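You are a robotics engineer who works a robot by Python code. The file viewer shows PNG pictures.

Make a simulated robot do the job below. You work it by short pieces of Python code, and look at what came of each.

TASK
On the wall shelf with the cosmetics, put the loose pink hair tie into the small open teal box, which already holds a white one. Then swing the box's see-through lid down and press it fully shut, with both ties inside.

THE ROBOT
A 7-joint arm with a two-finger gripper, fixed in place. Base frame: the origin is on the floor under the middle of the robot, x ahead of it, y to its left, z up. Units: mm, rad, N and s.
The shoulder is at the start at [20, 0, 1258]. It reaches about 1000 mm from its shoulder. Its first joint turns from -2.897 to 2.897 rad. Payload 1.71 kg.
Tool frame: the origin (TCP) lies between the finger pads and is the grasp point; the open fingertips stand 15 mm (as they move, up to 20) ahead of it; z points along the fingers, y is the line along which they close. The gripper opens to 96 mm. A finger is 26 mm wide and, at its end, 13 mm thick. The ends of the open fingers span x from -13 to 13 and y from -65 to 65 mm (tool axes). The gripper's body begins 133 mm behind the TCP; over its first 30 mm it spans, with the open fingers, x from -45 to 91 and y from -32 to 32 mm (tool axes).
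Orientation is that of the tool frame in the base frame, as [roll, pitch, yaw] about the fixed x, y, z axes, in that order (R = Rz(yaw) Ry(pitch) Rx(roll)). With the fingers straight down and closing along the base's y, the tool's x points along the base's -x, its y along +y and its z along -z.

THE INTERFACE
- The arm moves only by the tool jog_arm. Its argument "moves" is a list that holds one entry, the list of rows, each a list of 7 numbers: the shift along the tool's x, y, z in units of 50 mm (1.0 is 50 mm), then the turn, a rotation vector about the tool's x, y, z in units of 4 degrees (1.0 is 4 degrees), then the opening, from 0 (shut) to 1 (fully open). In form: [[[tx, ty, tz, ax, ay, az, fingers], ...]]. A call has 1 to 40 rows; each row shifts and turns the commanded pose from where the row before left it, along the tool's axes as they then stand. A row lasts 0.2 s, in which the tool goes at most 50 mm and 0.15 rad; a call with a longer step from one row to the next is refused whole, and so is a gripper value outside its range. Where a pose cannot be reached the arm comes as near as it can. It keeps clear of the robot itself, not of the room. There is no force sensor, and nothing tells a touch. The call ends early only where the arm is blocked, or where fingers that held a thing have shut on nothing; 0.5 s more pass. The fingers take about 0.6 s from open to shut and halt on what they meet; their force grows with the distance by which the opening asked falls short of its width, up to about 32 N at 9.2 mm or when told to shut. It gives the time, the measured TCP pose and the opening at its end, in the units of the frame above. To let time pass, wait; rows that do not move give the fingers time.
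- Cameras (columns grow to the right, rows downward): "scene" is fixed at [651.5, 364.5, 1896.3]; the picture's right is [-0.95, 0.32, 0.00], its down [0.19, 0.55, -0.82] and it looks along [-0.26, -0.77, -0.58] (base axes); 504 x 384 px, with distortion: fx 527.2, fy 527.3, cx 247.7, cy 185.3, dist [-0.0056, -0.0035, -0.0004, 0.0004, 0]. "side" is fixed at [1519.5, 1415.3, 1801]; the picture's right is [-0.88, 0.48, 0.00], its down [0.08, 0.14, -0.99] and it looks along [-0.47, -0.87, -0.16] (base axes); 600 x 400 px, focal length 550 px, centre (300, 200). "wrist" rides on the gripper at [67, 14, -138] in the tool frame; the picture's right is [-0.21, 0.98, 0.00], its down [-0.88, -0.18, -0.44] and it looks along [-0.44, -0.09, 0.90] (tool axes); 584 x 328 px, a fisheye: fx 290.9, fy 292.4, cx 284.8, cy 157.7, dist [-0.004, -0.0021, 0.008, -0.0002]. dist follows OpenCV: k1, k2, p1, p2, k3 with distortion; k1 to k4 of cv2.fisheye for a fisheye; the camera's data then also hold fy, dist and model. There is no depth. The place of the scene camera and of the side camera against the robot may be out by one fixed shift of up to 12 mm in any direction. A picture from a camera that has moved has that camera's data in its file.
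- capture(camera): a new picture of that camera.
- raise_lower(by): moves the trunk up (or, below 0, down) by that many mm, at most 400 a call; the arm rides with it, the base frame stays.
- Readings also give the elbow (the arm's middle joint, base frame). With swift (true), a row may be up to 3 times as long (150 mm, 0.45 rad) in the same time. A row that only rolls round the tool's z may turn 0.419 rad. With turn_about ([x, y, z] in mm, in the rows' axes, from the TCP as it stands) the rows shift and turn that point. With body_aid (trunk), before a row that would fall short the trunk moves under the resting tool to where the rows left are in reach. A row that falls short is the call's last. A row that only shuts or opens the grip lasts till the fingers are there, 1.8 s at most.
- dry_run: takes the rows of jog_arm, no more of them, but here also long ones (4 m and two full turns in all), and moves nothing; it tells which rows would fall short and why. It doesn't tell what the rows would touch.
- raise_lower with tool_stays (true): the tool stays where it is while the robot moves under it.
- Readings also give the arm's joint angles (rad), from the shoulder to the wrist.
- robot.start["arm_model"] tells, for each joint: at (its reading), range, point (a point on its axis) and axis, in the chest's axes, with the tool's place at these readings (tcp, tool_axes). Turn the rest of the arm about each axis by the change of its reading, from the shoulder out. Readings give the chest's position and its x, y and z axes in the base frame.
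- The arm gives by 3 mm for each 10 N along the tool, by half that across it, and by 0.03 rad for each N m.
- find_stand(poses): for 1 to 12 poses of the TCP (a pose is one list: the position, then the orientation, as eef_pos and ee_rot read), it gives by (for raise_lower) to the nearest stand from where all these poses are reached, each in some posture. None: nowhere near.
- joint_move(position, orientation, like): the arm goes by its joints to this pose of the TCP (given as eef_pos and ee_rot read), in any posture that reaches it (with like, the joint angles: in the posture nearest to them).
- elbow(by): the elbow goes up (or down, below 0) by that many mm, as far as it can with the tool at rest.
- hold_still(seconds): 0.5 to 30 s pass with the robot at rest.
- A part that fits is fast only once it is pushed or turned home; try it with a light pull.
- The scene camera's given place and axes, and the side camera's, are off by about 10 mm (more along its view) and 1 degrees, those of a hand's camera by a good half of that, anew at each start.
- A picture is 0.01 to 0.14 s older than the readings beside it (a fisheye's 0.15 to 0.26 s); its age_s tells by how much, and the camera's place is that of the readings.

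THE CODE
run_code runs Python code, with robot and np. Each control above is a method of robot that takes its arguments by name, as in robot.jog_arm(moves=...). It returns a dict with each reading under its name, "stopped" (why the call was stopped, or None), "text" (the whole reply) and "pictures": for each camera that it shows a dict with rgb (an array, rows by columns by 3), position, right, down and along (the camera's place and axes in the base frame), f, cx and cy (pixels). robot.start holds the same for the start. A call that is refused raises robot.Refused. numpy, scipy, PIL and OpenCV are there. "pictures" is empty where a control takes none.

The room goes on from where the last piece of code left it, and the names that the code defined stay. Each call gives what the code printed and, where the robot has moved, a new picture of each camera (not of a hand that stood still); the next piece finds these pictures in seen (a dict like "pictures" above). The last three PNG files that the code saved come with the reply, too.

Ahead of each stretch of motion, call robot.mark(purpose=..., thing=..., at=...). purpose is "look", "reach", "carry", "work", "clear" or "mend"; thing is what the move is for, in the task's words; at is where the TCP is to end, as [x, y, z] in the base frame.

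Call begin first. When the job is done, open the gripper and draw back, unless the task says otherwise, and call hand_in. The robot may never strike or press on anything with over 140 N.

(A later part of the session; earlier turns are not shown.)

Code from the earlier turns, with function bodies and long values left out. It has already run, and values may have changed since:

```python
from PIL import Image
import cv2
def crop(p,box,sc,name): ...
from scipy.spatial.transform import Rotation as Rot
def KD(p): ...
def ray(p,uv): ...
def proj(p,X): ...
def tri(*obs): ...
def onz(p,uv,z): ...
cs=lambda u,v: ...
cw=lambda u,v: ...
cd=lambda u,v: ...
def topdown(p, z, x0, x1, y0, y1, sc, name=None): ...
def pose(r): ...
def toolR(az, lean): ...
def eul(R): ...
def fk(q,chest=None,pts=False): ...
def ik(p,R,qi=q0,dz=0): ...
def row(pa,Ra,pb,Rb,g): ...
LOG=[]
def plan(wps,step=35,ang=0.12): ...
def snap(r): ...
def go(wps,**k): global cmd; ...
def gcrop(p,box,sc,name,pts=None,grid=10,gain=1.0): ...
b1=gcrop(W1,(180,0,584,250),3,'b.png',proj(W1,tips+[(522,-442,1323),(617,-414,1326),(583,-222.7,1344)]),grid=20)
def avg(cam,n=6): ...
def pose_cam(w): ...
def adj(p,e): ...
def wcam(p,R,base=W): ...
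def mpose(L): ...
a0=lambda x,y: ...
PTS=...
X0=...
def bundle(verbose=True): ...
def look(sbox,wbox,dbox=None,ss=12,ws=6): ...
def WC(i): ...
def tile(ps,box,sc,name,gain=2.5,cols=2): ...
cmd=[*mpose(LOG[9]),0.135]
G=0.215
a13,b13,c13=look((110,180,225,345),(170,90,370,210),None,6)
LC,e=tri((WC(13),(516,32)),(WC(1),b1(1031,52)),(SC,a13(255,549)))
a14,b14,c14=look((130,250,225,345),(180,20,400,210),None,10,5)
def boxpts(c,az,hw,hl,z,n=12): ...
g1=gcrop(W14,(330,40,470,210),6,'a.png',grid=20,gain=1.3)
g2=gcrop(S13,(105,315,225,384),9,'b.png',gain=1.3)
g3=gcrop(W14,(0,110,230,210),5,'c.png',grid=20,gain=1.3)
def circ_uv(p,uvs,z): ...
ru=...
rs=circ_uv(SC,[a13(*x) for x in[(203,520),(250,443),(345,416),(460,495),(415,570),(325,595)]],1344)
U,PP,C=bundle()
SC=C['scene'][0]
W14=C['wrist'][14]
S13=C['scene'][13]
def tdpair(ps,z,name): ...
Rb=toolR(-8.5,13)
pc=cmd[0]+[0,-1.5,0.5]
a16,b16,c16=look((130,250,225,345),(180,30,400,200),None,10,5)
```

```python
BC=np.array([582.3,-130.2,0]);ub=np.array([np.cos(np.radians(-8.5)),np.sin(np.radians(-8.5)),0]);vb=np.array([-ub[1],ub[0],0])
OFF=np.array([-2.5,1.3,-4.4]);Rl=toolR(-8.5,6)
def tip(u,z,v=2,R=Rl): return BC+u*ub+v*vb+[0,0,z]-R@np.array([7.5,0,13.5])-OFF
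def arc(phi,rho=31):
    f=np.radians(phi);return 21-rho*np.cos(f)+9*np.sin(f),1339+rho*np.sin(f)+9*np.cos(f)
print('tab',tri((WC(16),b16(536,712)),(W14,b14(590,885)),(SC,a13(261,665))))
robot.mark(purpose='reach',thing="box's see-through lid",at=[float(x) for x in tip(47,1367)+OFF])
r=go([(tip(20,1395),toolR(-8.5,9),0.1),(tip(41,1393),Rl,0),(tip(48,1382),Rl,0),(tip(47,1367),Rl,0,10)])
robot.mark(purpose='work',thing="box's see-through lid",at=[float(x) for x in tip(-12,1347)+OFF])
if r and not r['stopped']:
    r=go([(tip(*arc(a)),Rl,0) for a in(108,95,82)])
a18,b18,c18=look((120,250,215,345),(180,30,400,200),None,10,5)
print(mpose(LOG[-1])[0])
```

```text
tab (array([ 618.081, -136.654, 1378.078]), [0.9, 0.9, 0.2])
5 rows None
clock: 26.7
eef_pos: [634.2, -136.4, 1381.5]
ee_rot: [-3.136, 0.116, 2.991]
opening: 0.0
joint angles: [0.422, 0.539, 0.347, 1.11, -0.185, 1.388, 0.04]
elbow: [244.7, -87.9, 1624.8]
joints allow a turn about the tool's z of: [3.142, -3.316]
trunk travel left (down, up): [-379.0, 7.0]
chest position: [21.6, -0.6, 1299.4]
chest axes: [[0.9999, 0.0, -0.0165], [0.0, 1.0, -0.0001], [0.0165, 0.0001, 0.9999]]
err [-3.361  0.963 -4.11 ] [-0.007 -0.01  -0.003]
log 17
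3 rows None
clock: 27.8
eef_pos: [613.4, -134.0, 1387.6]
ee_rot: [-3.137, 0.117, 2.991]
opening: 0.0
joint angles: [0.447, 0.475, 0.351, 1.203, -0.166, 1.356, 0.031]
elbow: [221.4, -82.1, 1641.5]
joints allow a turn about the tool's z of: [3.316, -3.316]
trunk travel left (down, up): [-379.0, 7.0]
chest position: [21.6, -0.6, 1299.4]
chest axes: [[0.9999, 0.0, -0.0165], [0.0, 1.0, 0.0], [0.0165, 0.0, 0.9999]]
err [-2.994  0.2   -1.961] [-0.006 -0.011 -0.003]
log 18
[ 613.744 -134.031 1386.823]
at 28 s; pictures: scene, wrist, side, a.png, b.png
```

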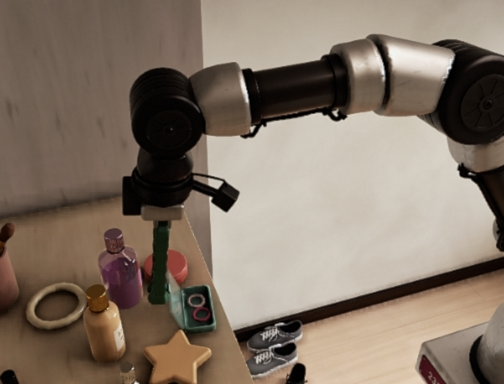

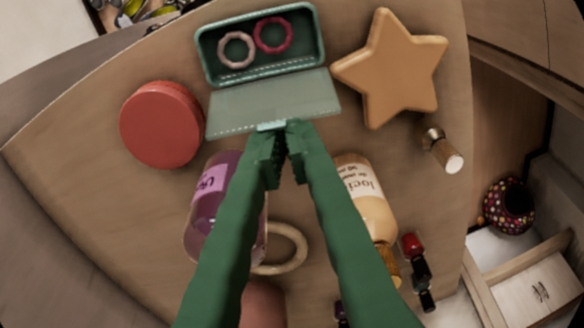

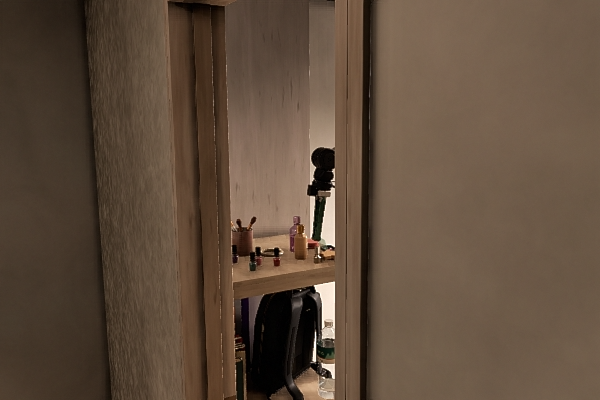

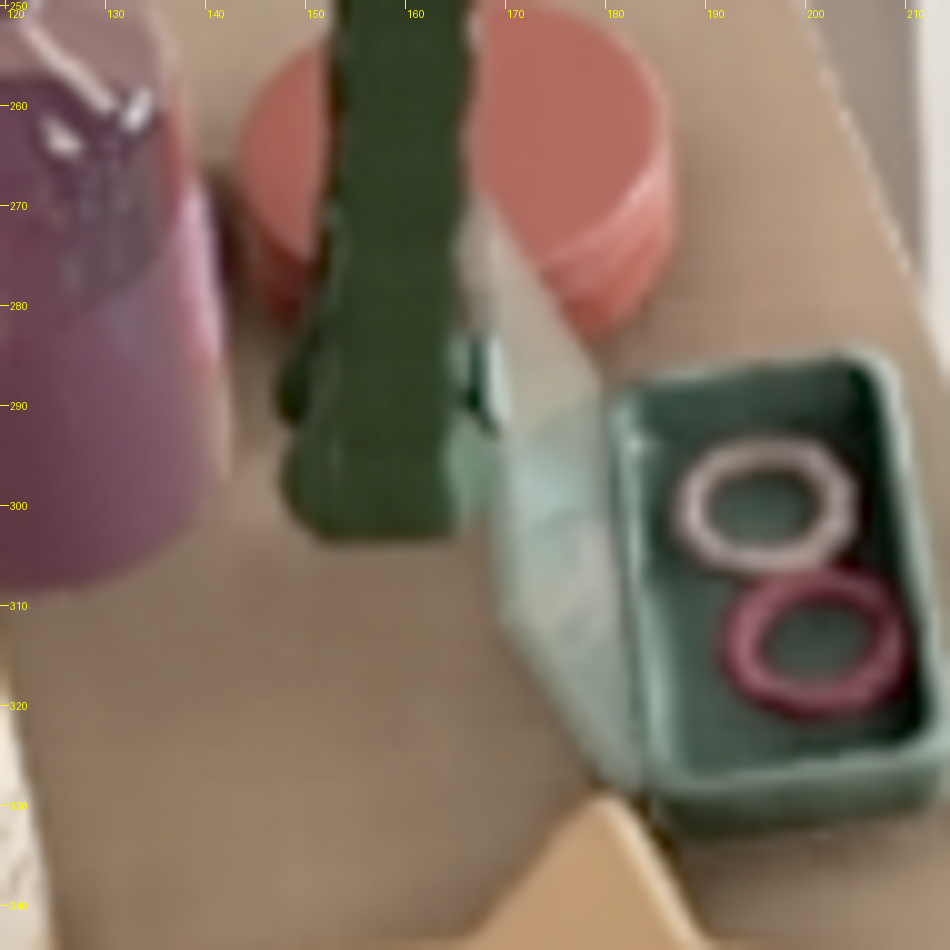

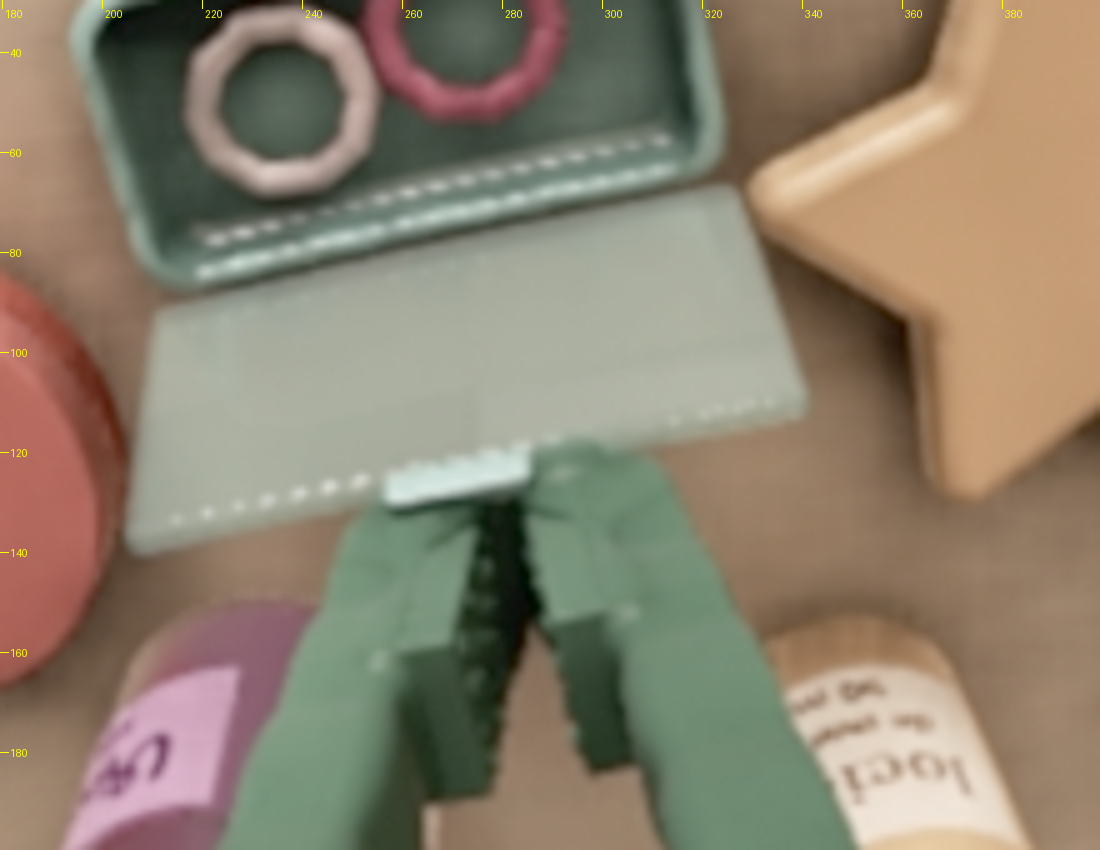

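```python
W18=WC(18);S18=dict(SC);S18['rgb']=LOG[18]['pics']['scene']['rgb']
for n,a,b in[('far top',(130,548),(478,187)),('near top',(806,408),(503,612)),('far bot',(157,315),(600,385)),('near bot',(735,185),(632,792)),('tab',(459,482),(487,385)),('white',(283,101),(765,505))]:
    print(n,tri((W18,b18(*a)),(S18,a18(*b))))
print('edge',[onz(W14,b14(*uv),1323) for uv in[(0,248),(555,0)]],onz(SC,cs(850,440),1323),onz(SC,cs(1005,850),1323))
def tdpair(ps,z,name,x0=515,x1=620):
    out=[]
    for p in ps:
        im=topdown(p,z,x0,x1,-190,-70,5);im=(255*(im/255.)**(1/1.5)).astype(np.uint8).copy()
        for x in range(520,x1,20): cv2.line(im,(0,(x1-x)*5),(600,(x1-x)*5),(255,255,0),1);cv2.putText(im,str(x),(0,(x1-x)*5),0,.4,(0,0,255))
        for y in range(-180,-70,20): cv2.line(im,((-70-y)*5,0),((-70-y)*5,700),(255,255,0),1);cv2.putText(im,str(y),((-70-y)*5,12),0,.4,(0,0,255))
        out.append(im)
    Image.fromarray(np.hstack(out)).save(name)
tdpair((W18,S18),1338,'a.png')
tile([LOG[i]['pics']['wrist'] for i in(17,18)],(170,0,400,200),3,'b.png',gain=1.5)
```

```text
far top (array([ 592.131, -172.065, 1378.718]), [0.8, 0.8])
near top (array([ 604.731,  -96.85 , 1376.772]), [0.6, 0.6])
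far bot (array([ 578.709, -171.105, 1336.016]), [1.4, 1.4])
near bot (array([ 590.525,  -94.246, 1338.847]), [0.0, 0.0])
tab (array([ 598.692, -134.857, 1378.441]), [0.7, 0.7])
white (array([ 560.289, -145.006, 1330.815]), [0.4, 0.4])
edge [array([ 526.853, -183.391, 1323.   ]), array([ 526.22 , -102.087, 1323.   ])] [ 525.476 -183.485 1323.   ] [ 527.666    0.352 1323.   ]
at 28 s; pictures: a.png, t.png, b.png
```

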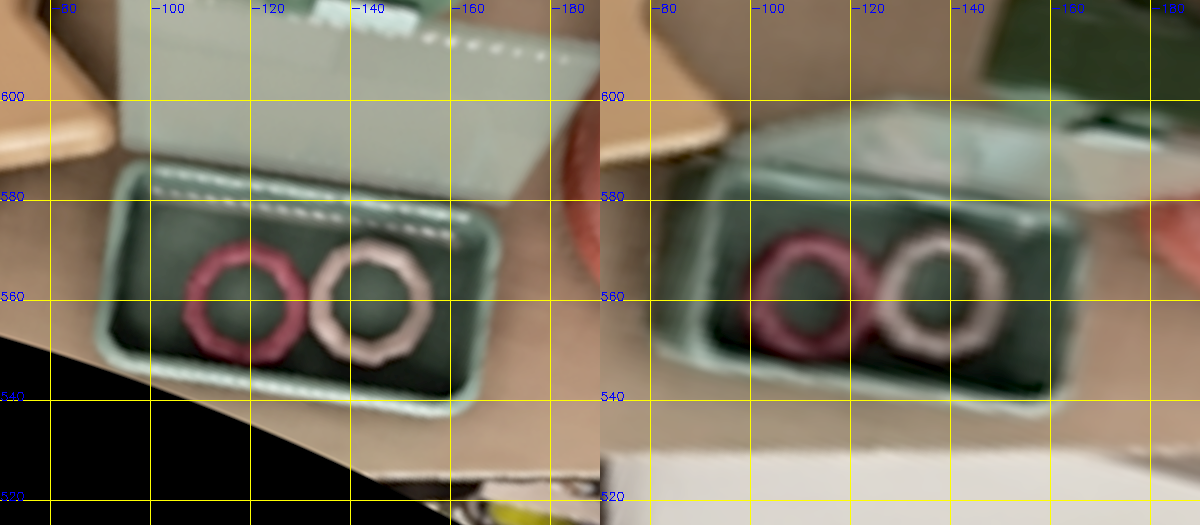

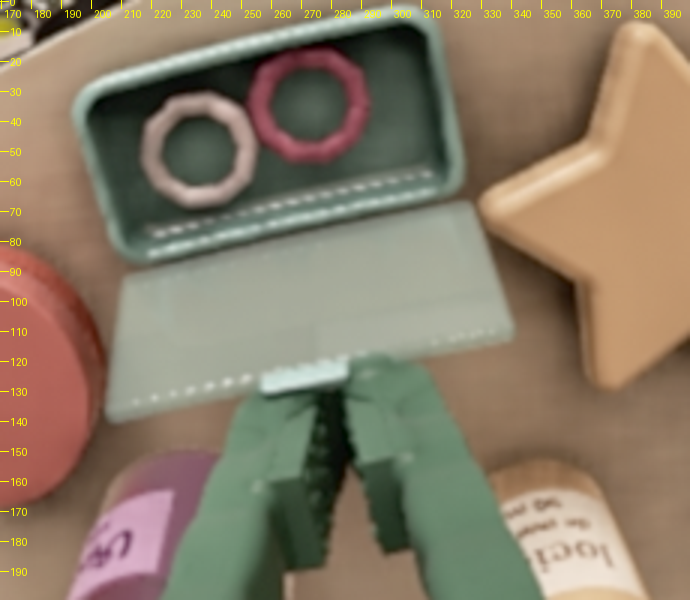

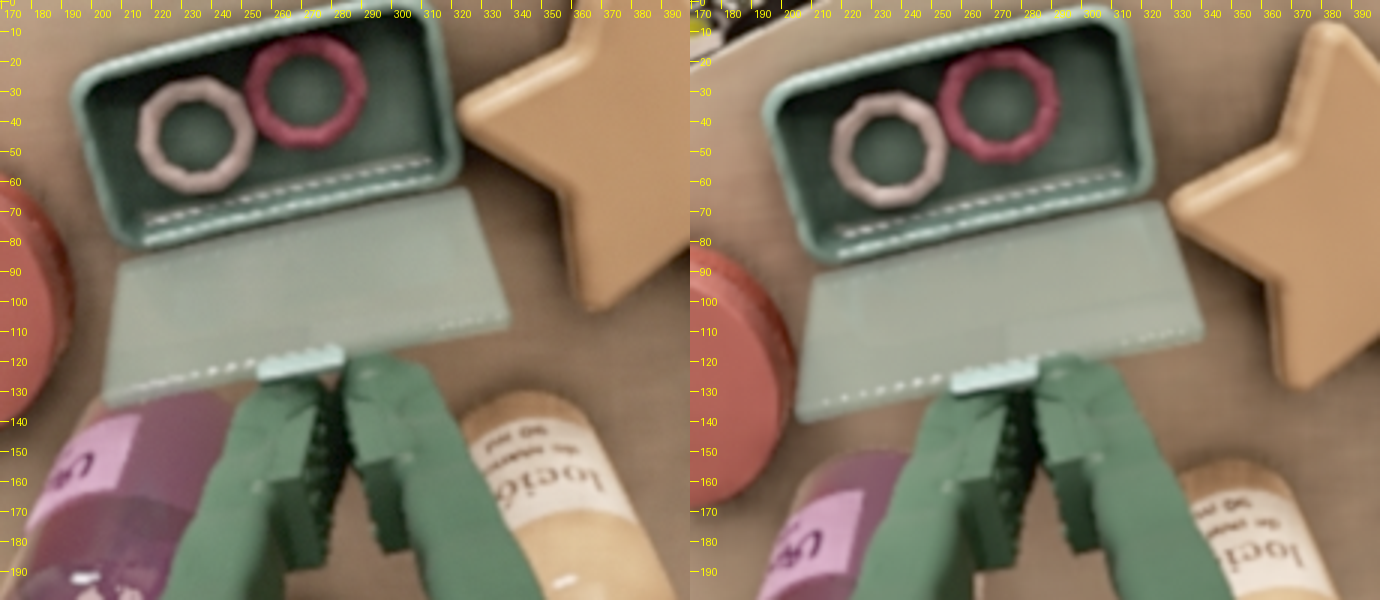

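```python
AZ=-9.2;BC=np.array([562.8,-128.8,0]);ub=np.array([np.cos(np.radians(AZ)),np.sin(np.radians(AZ)),0]);vb=np.array([-ub[1],ub[0],0])
OFF=np.array([-2.7,0.6,-3.4]);TOP=np.array([598.3,-134.5,1377.5]);Rp=toolR(AZ,-7)
pg=TOP-Rp@np.array([-1,0,4.])-OFF
robot.mark(purpose='mend',thing="box's see-through lid",at=[float(x) for x in pg+OFF])
r=go([(cmd[0]+[3,0,8],Rl,0.0),(cmd[0]+[1,0,17],toolR(AZ,2),0.35),(pg+[5,0,21],toolR(AZ,-3),0.7),(pg+[0,0,19],Rp,0.95),(pg,Rp,0.95,8)])
a19,b19,c19=look((130,240,235,345),(160,30,400,200),None,9,5)
print(mpose(LOG[-1])[0],pg+OFF)
```

```text
7 rows None
clock: 29.8
eef_pos: [597.4, -135.4, 1382.5]
ee_rot: [-3.132, -0.108, 2.982]
opening: 90.9
joint angles: [0.394, 0.606, 0.323, 0.991, -0.185, 1.662, 0.035]
elbow: [264.2, -86.9, 1608.6]
joints allow a turn about the tool's z of: [3.142, -3.316]
trunk travel left (down, up): [-379.0, 7.0]
chest position: [22.0, -0.7, 1299.4]
chest axes: [[0.9999, 0.0, -0.0169], [0.0, 1.0, 0.0001], [0.0169, -0.0001, 0.9999]]
err [-3.101 -0.381 -2.492] [-0.012 -0.012  0.002]
log 19
[ 597.681 -135.323 1382.223] [ 597.801 -134.419 1381.592]
at 30 s; pictures: scene, wrist, side, a.png, b.png
```

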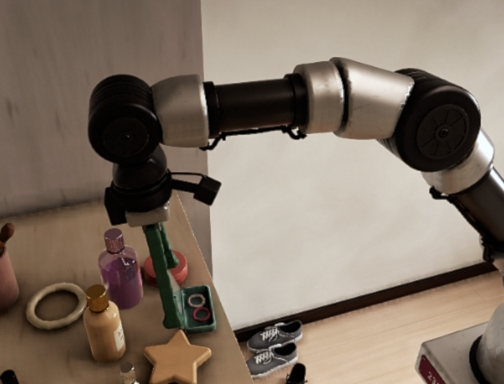

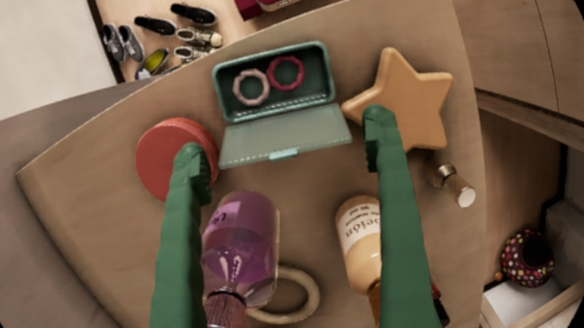

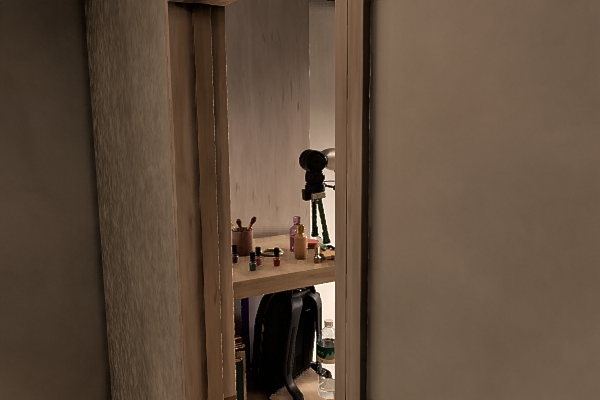

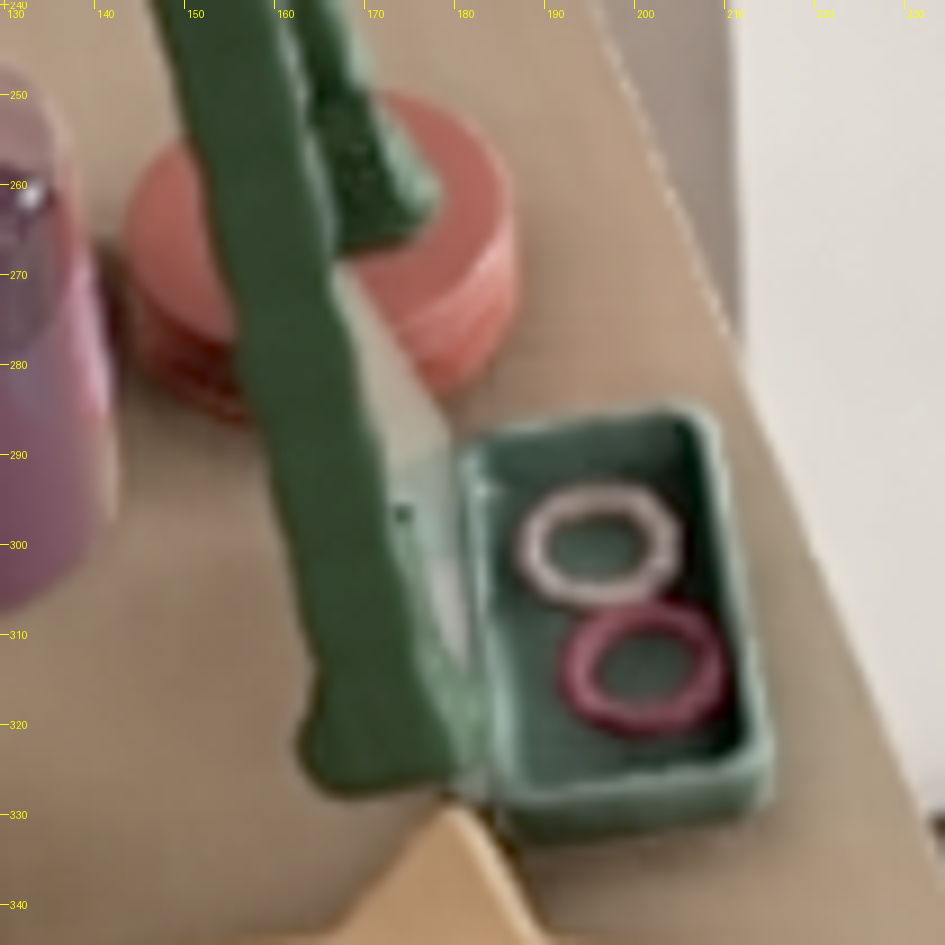

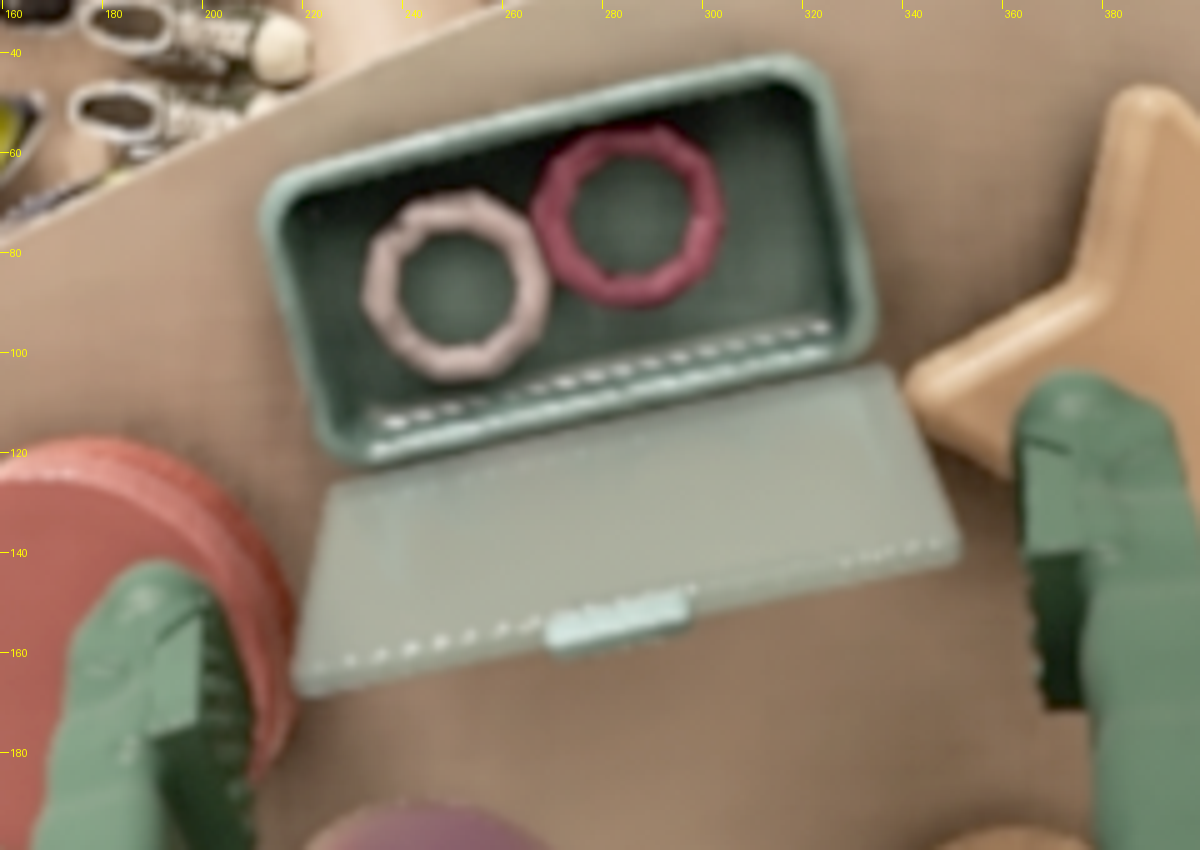

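```python
pg2=pg+[0,0.5,-1.5]
r=go([(pg2,Rp,0.84),(pg2,Rp,0.745),(pg2,Rp,0.745)])
a20,b20,c20=look((130,240,235,345),(160,30,400,200),None,9,5)
print(mpose(LOG[-1])[0])
```

```text
3 rows None
clock: 31.3
eef_pos: [598.7, -135.0, 1381.0]
ee_rot: [-3.139, -0.112, 2.979]
opening: 78.0
joint angles: [0.396, 0.611, 0.323, 0.986, -0.182, 1.665, 0.035]
elbow: [263.5, -91.0, 1608.8]
joints allow a turn about the tool's z of: [3.142, -3.316]
trunk travel left (down, up): [-379.0, 7.0]
chest position: [20.9, -0.5, 1298.9]
chest axes: [[0.9999, 0.0, -0.0164], [0.0, 1.0, -0.0001], [0.0164, 0.0001, 0.9999]]
err [-1.801 -0.481 -2.492] [-0.004 -0.01  -0.002]
log 20
[ 598.32  -135.218 1380.945]
at 31 s; pictures: scene, wrist, side, a.png, b.png
```

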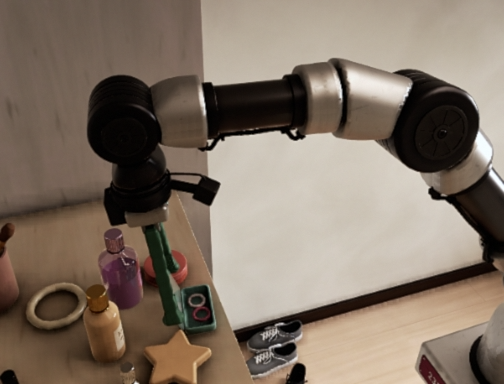

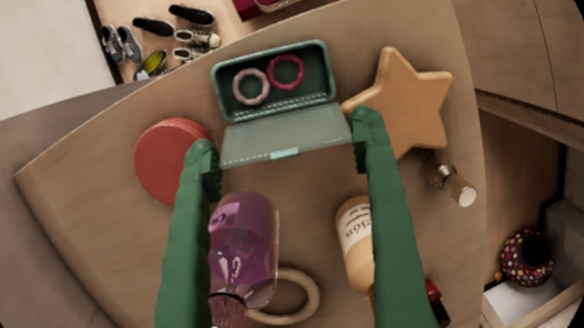

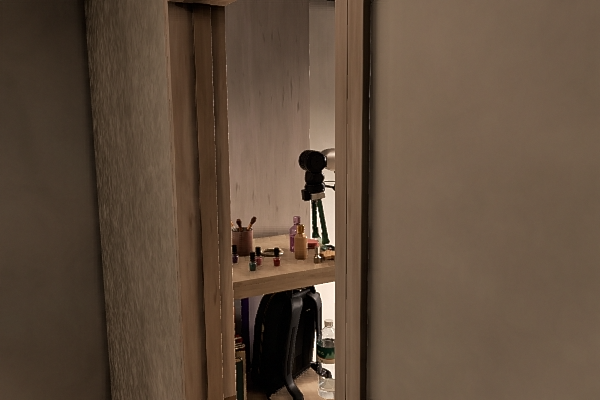

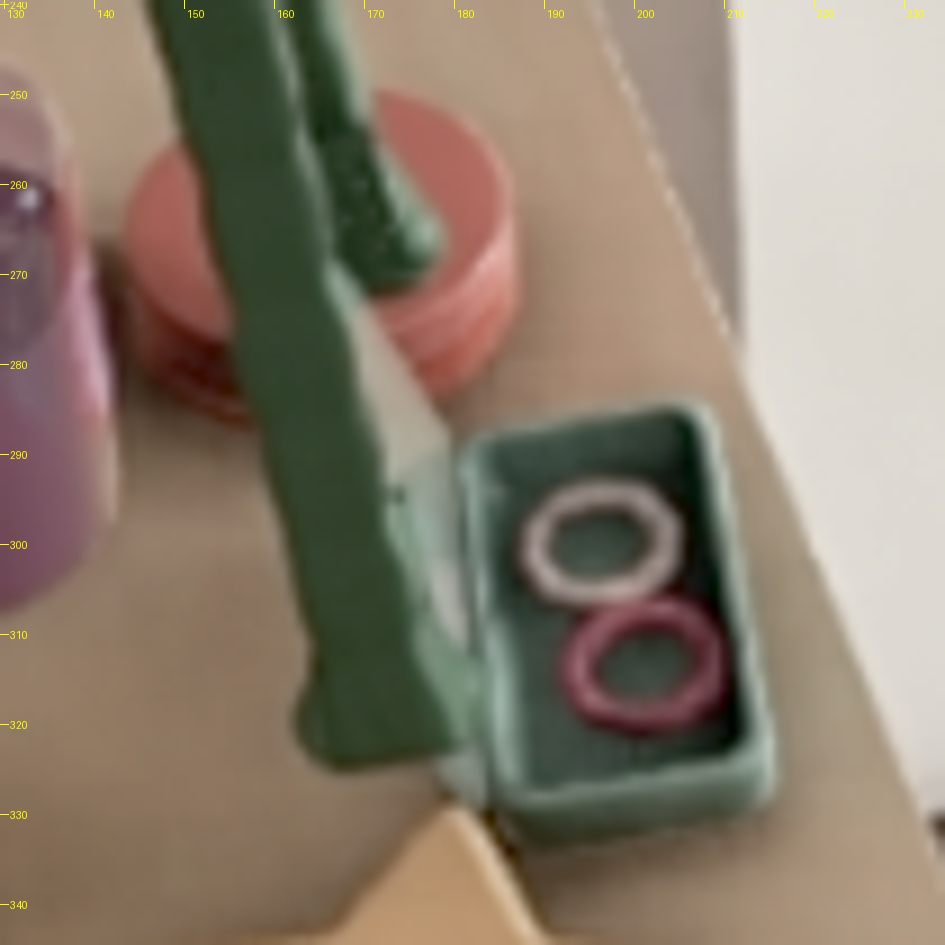

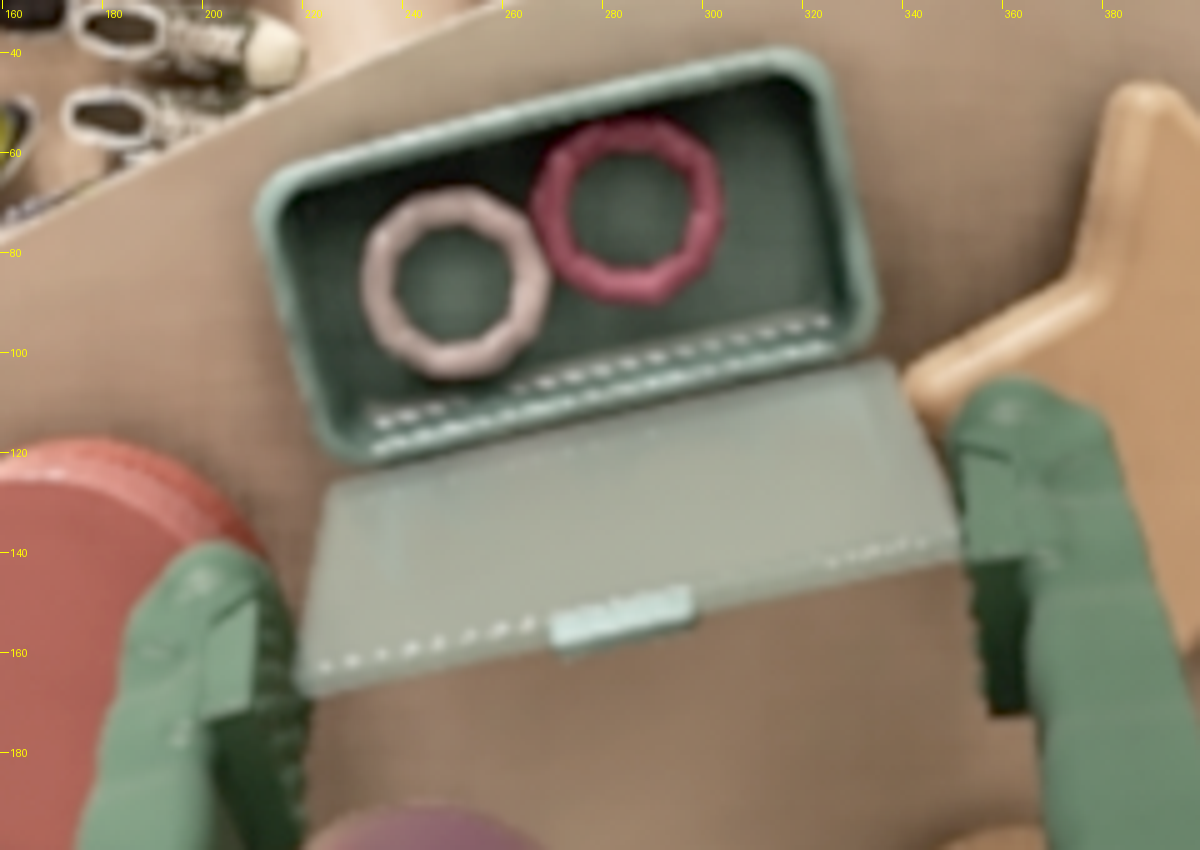

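```python
OFF=mpose(LOG[20])[0]-cmd[0];H=np.array([583.7,-132.2,1338.5])-OFF
def swing(th):
    Q=Rot.from_rotvec(-vb*np.radians(th)).as_matrix()
    return H+ub*min(16,th*0.4)+Q@(pg2-H),Q@Rp,0.745
rows,_=plan([swing(t) for t in np.arange(6,61,6)]);print(robot.dry_run(moves=[rows])['text'])
robot.mark(purpose='work',thing="box's see-through lid",at=[float(x) for x in swing(60)[0]+OFF])
r=go([swing(t) for t in(6,12,18,24,30)])
a21,b21,c21=look((130,240,235,345),(160,30,400,200),None,9,5)
print(mpose(LOG[-1])[0])
```

```text
every row is in reach
5 rows None
clock: 32.9
eef_pos: [587.4, -133.0, 1380.6]
ee_rot: [-3.135, 0.417, 2.981]
opening: 78.0
joint angles: [0.55, 0.215, 0.354, 1.665, -0.072, 0.843, -0.021]
elbow: [130.2, -54.2, 1684.1]
joints allow a turn about the tool's z of: [3.142, -3.665]
trunk travel left (down, up): [-379.0, 7.0]
chest position: [21.0, -0.6, 1298.8]
chest axes: [[0.9999, 0.0, -0.0164], [0.0, 1.0, 0.0001], [0.0164, -0.0001, 0.9999]]
err [-2.025 -0.275 -4.663] [-0.008 -0.014 -0.003]
log 21
[ 588.499 -132.723 1380.487]
at 33 s; pictures: scene, wrist, side, a.png, b.png
```

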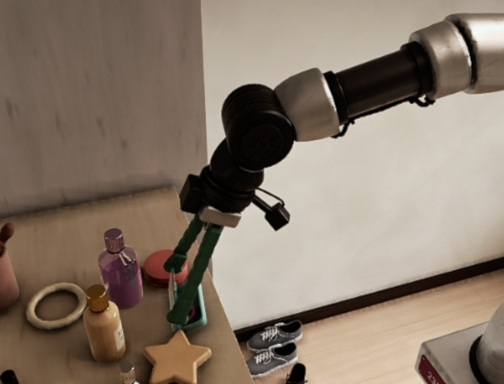

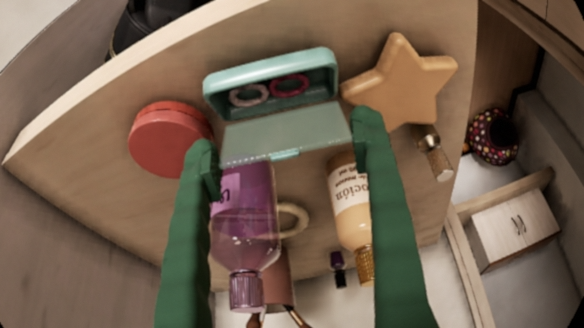

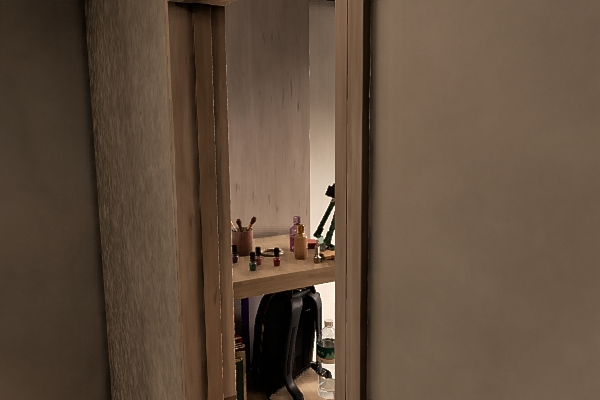

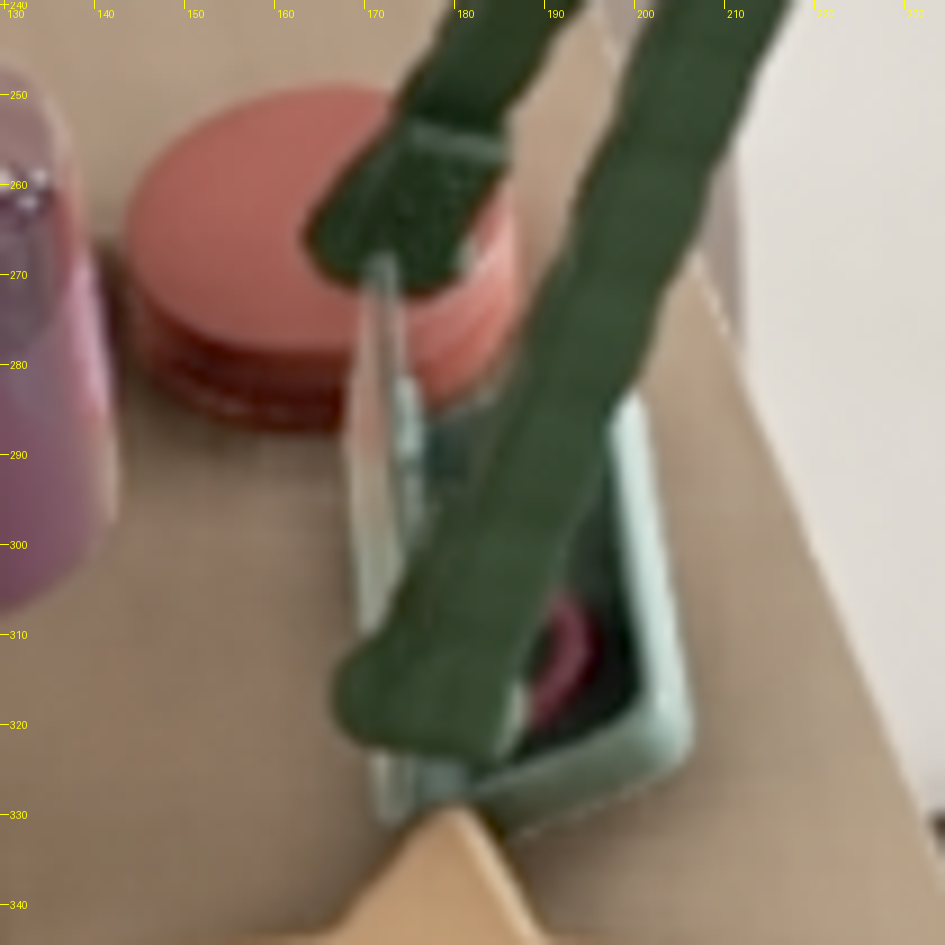

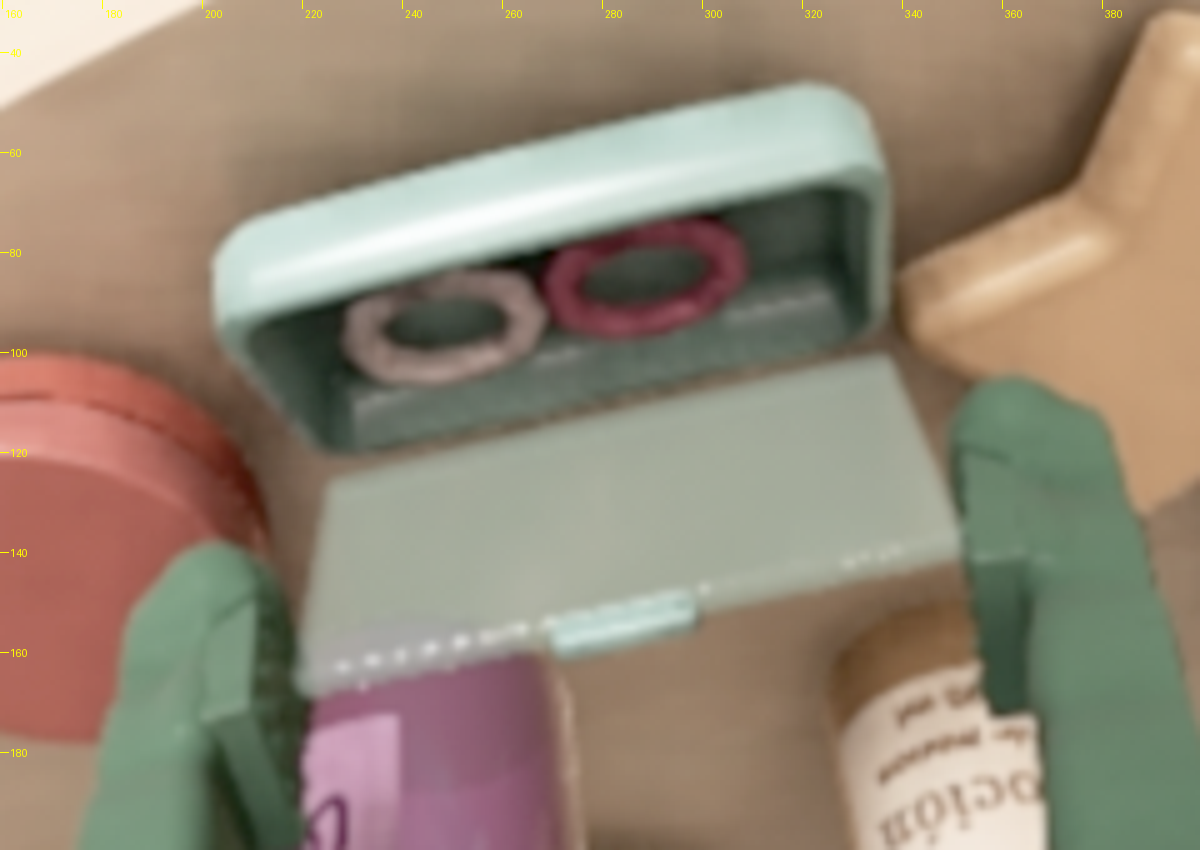

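```python
W21=WC(21)
for n,a,b in[('front far rim',(215,315),(618,395)),('front near rim',(888,180),(665,705)),('near bot',(888,355),(392,822)),('tab',(624,626),(410,425)),('far top',(300,690),(380,255))]:
    X,e=tri((W21,b21(*a)),(SC,a21(*b)));print(n,X,e,(X-BC)@ub,(X-BC)@vb)
# hinge in the tool frame from before, now in base
p20,R20=mpose(LOG[20]);p21,R21=mpose(LOG[21])
hT=R20.T@(np.array([583.7,-132.2,1338.5])-p20);Hn=p21+R21@hT;print(Hn)
pts=[]
for t in(0,10,20,30):
    d=-ub*np.cos(np.radians(t))+np.array([0,0,np.sin(np.radians(t))])
    pts+= [Hn+d*38.5+vb*v for v in(-25,0,25)]
gcrop(W21,(180,30,380,180),5,'a.png',proj(W21,pts+[Hn]),grid=20,gain=1.3)
```

```text
front far rim [ 552.654 -164.588 1345.681] [2.9, 2.9] -4.2940625115492095 -36.950298059612756
front near rim [ 562.814  -90.367 1354.595] [0.3, 0.3] -6.130475794627505 37.94073012213324
near bot [ 602.798  -96.037 1336.576] [0.7, 0.7] 34.245754957523225 38.73650483113522
tab [ 589.312 -132.314 1379.955] [0.2, 0.2] 26.732778626429813 0.7697379061162378
far top [ 585.599 -170.705 1377.949] [0.0, 0.0] 29.205861458445217 -37.72079989408308
[ 596.93  -133.627 1336.299]
at 33 s; pictures: a.png
```

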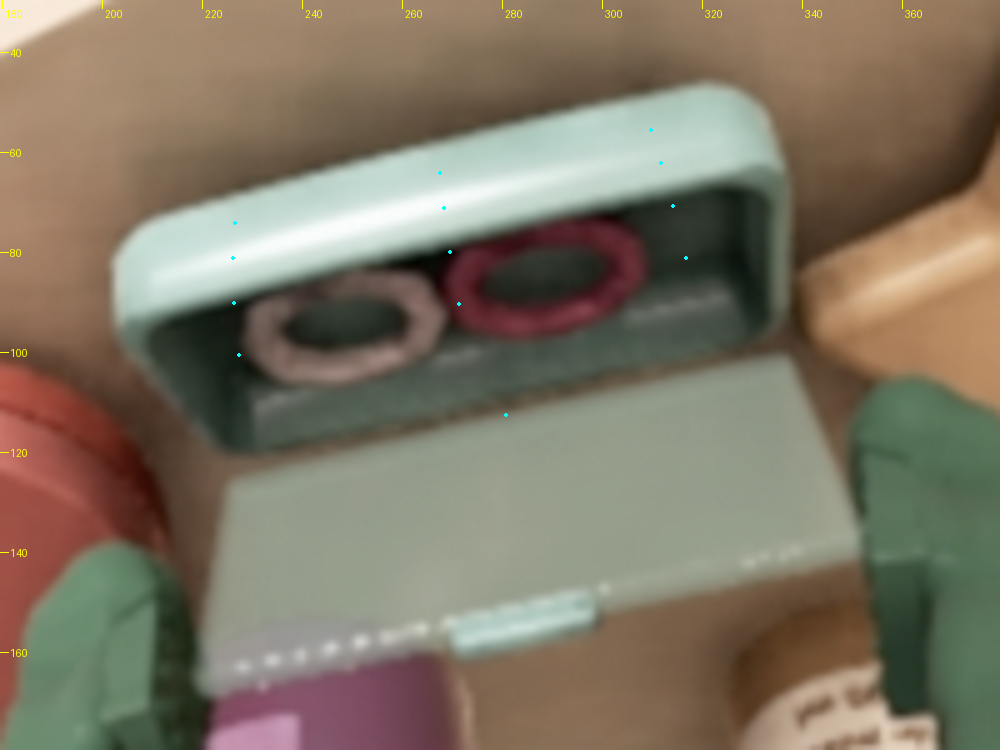

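```python
def swing2(th):
    Q=Rot.from_rotvec(-vb*np.radians(th)).as_matrix();k=min(1,(th-30)/19)
    return H+ub*(12-4.5*k)+[0,0,3.0*min(1,(th-30)/13)]+Q@(pg2-H),Q@Rp,0.745
robot.mark(purpose='work',thing="box's see-through lid",at=[float(x) for x in swing2(60)[0]+OFF])
r=go([swing2(t) for t in(36,42,48,54,60)])
a22,b22,c22=look((130,250,235,345),(160,30,400,200),None,9,5)
p22,R22=mpose(LOG[22]);print(p22,p22+R22@hT)
```

```text
5 rows None
clock: 35.3
eef_pos: [556.4, -126.5, 1379.6]
ee_rot: [-3.102, 0.889, 2.987]
opening: 78.0
joint angles: [0.953, -0.042, 0.668, 2.196, 0.829, 0.112, -0.885]
elbow: [46.5, 1.8, 1703.1]
joints allow a turn about the tool's z of: [4.712, -4.189]
trunk travel left (down, up): [-379.0, 7.0]
chest position: [20.9, -0.4, 1298.8]
chest axes: [[0.9999, 0.0, -0.0164], [0.0, 1.0, -0.0001], [0.0164, 0.0001, 0.9999]]
err [-7.858  2.149  1.414] [-0.018  0.039 -0.025]
log 22
[ 556.243 -125.889 1379.206] [ 583.391 -131.128 1343.709]
at 35 s; pictures: scene, wrist, side, a.png, b.png
```

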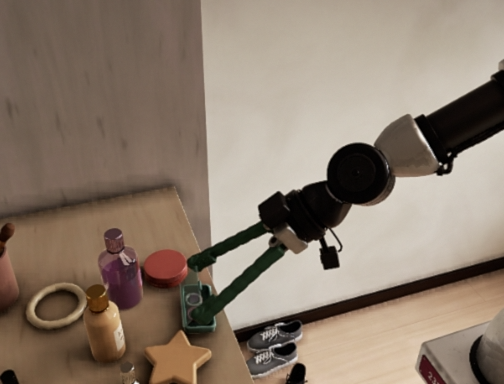

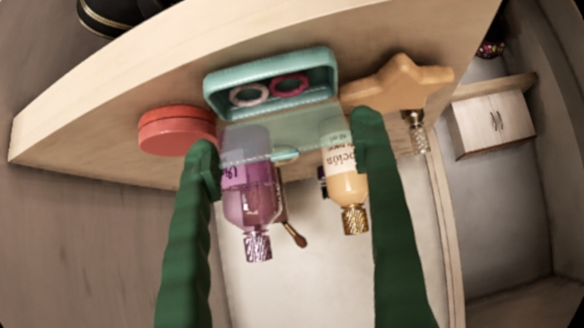

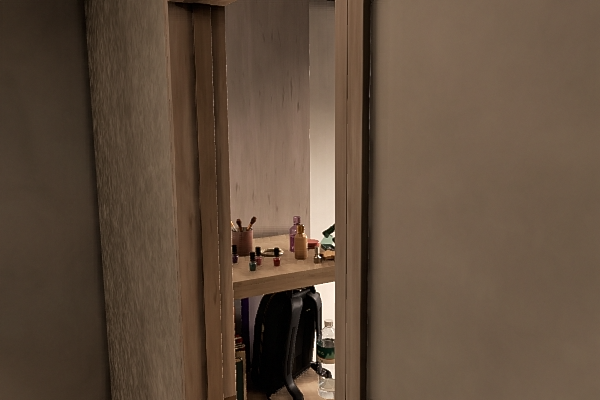

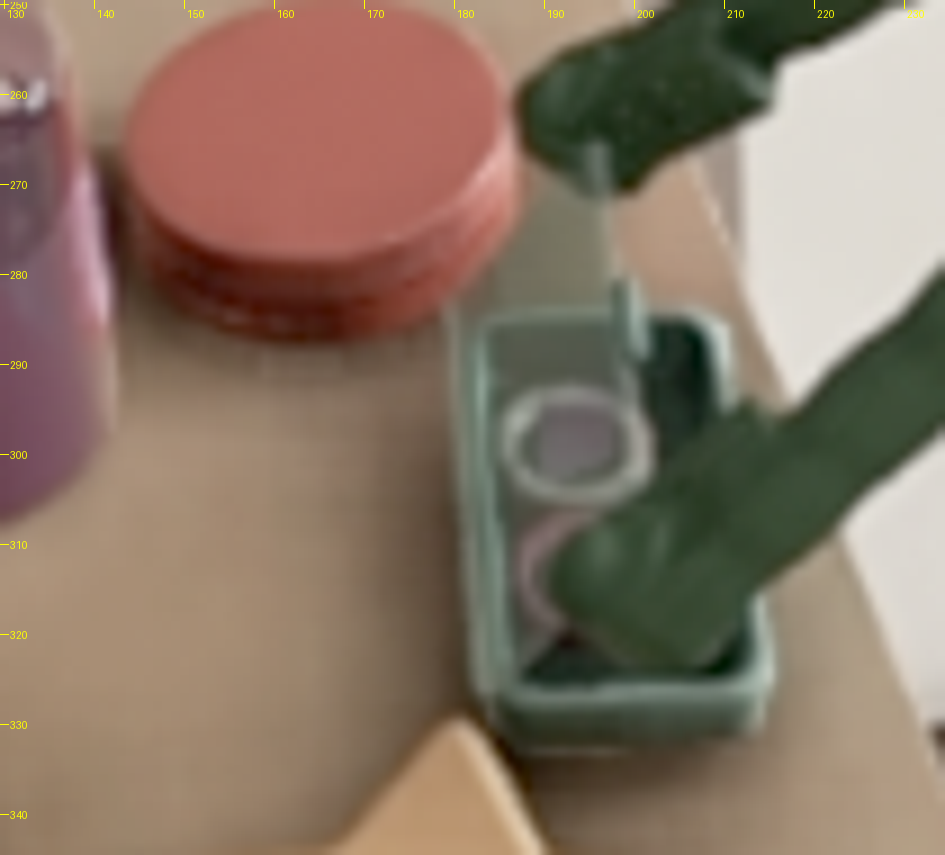

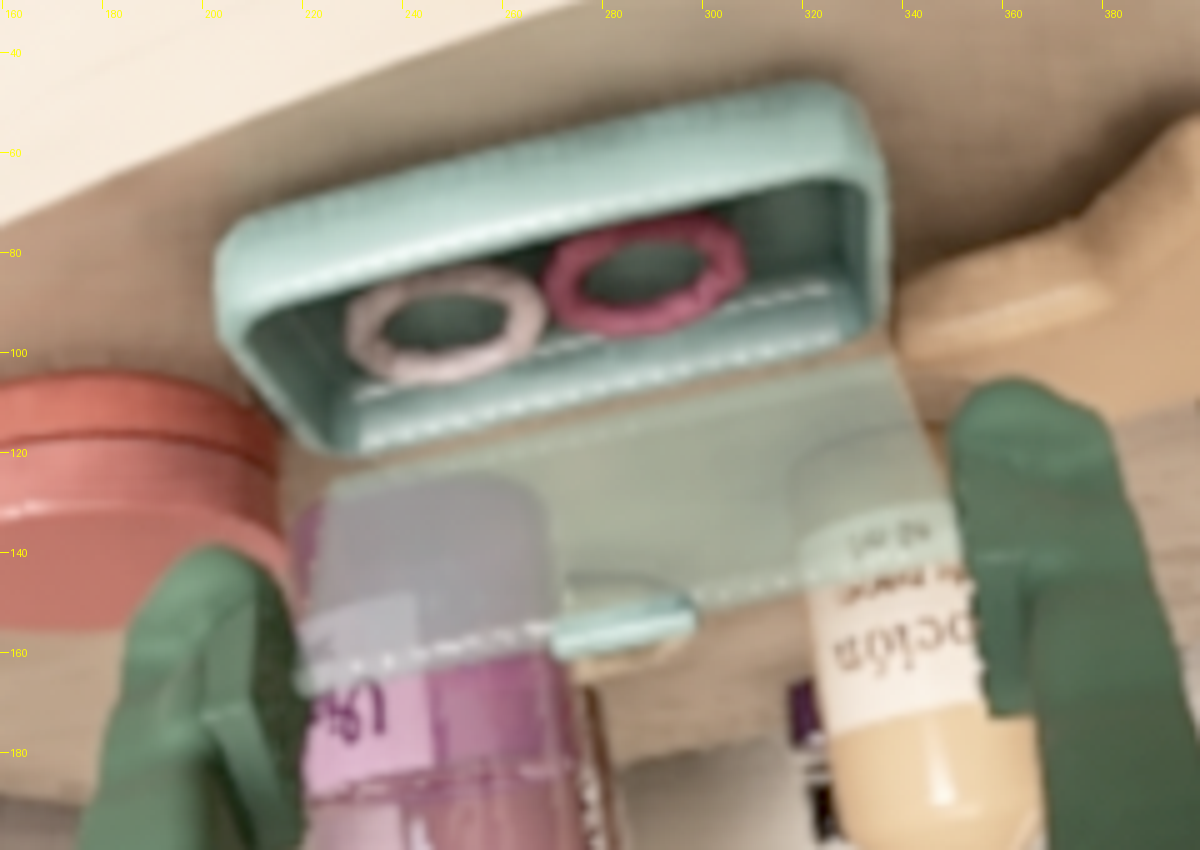

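```python
print(LOG[22]['r']['text'])
r=go([(cmd[0]+ub*1+[0,0,-2],cmd[1],0.745)])
a23,b23,c23=look((130,250,235,345),(160,30,400,200),None,9,5)
p23,R23=mpose(LOG[23]);print(p23,p23+R23@hT)
```

```text
clock: 35.3
eef_pos: [556.4, -126.5, 1379.6]
ee_rot: [-3.102, 0.889, 2.987]
opening: 78.0
joint angles: [0.953, -0.042, 0.668, 2.196, 0.829, 0.112, -0.885]
elbow: [46.5, 1.8, 1703.1]
joints allow a turn about the tool's z of: [4.712, -4.189]
trunk travel left (down, up): [-379.0, 7.0]
chest position: [20.9, -0.4, 1298.8]
chest axes: [[0.9999, 0.0, -0.0164], [0.0, 1.0, -0.0001], [0.0164, 0.0001, 0.9999]]
1 rows None
clock: 36.1
eef_pos: [566.5, -128.3, 1372.7]
ee_rot: [-3.106, 0.892, 2.984]
opening: 78.0
joint angles: [1.337, 0.002, 1.075, 2.185, 0.778, 0.065, -0.841]
elbow: [55.5, -12.0, 1700.6]
joints allow a turn about the tool's z of: [4.712, -4.189]
trunk travel left (down, up): [-379.0, 7.0]
chest position: [20.7, -0.1, 1298.8]
chest axes: [[0.9999, 0.0, -0.0162], [0.0, 1.0, -0.0004], [0.0162, 0.0004, 0.9999]]
err [ 1.255  0.509 -3.486] [-0.016  0.036 -0.025]
log 23
[ 566.591 -127.308 1372.321] [ 593.918 -132.484 1336.953]
at 36 s; pictures: scene, wrist, side, a.png, b.png
```

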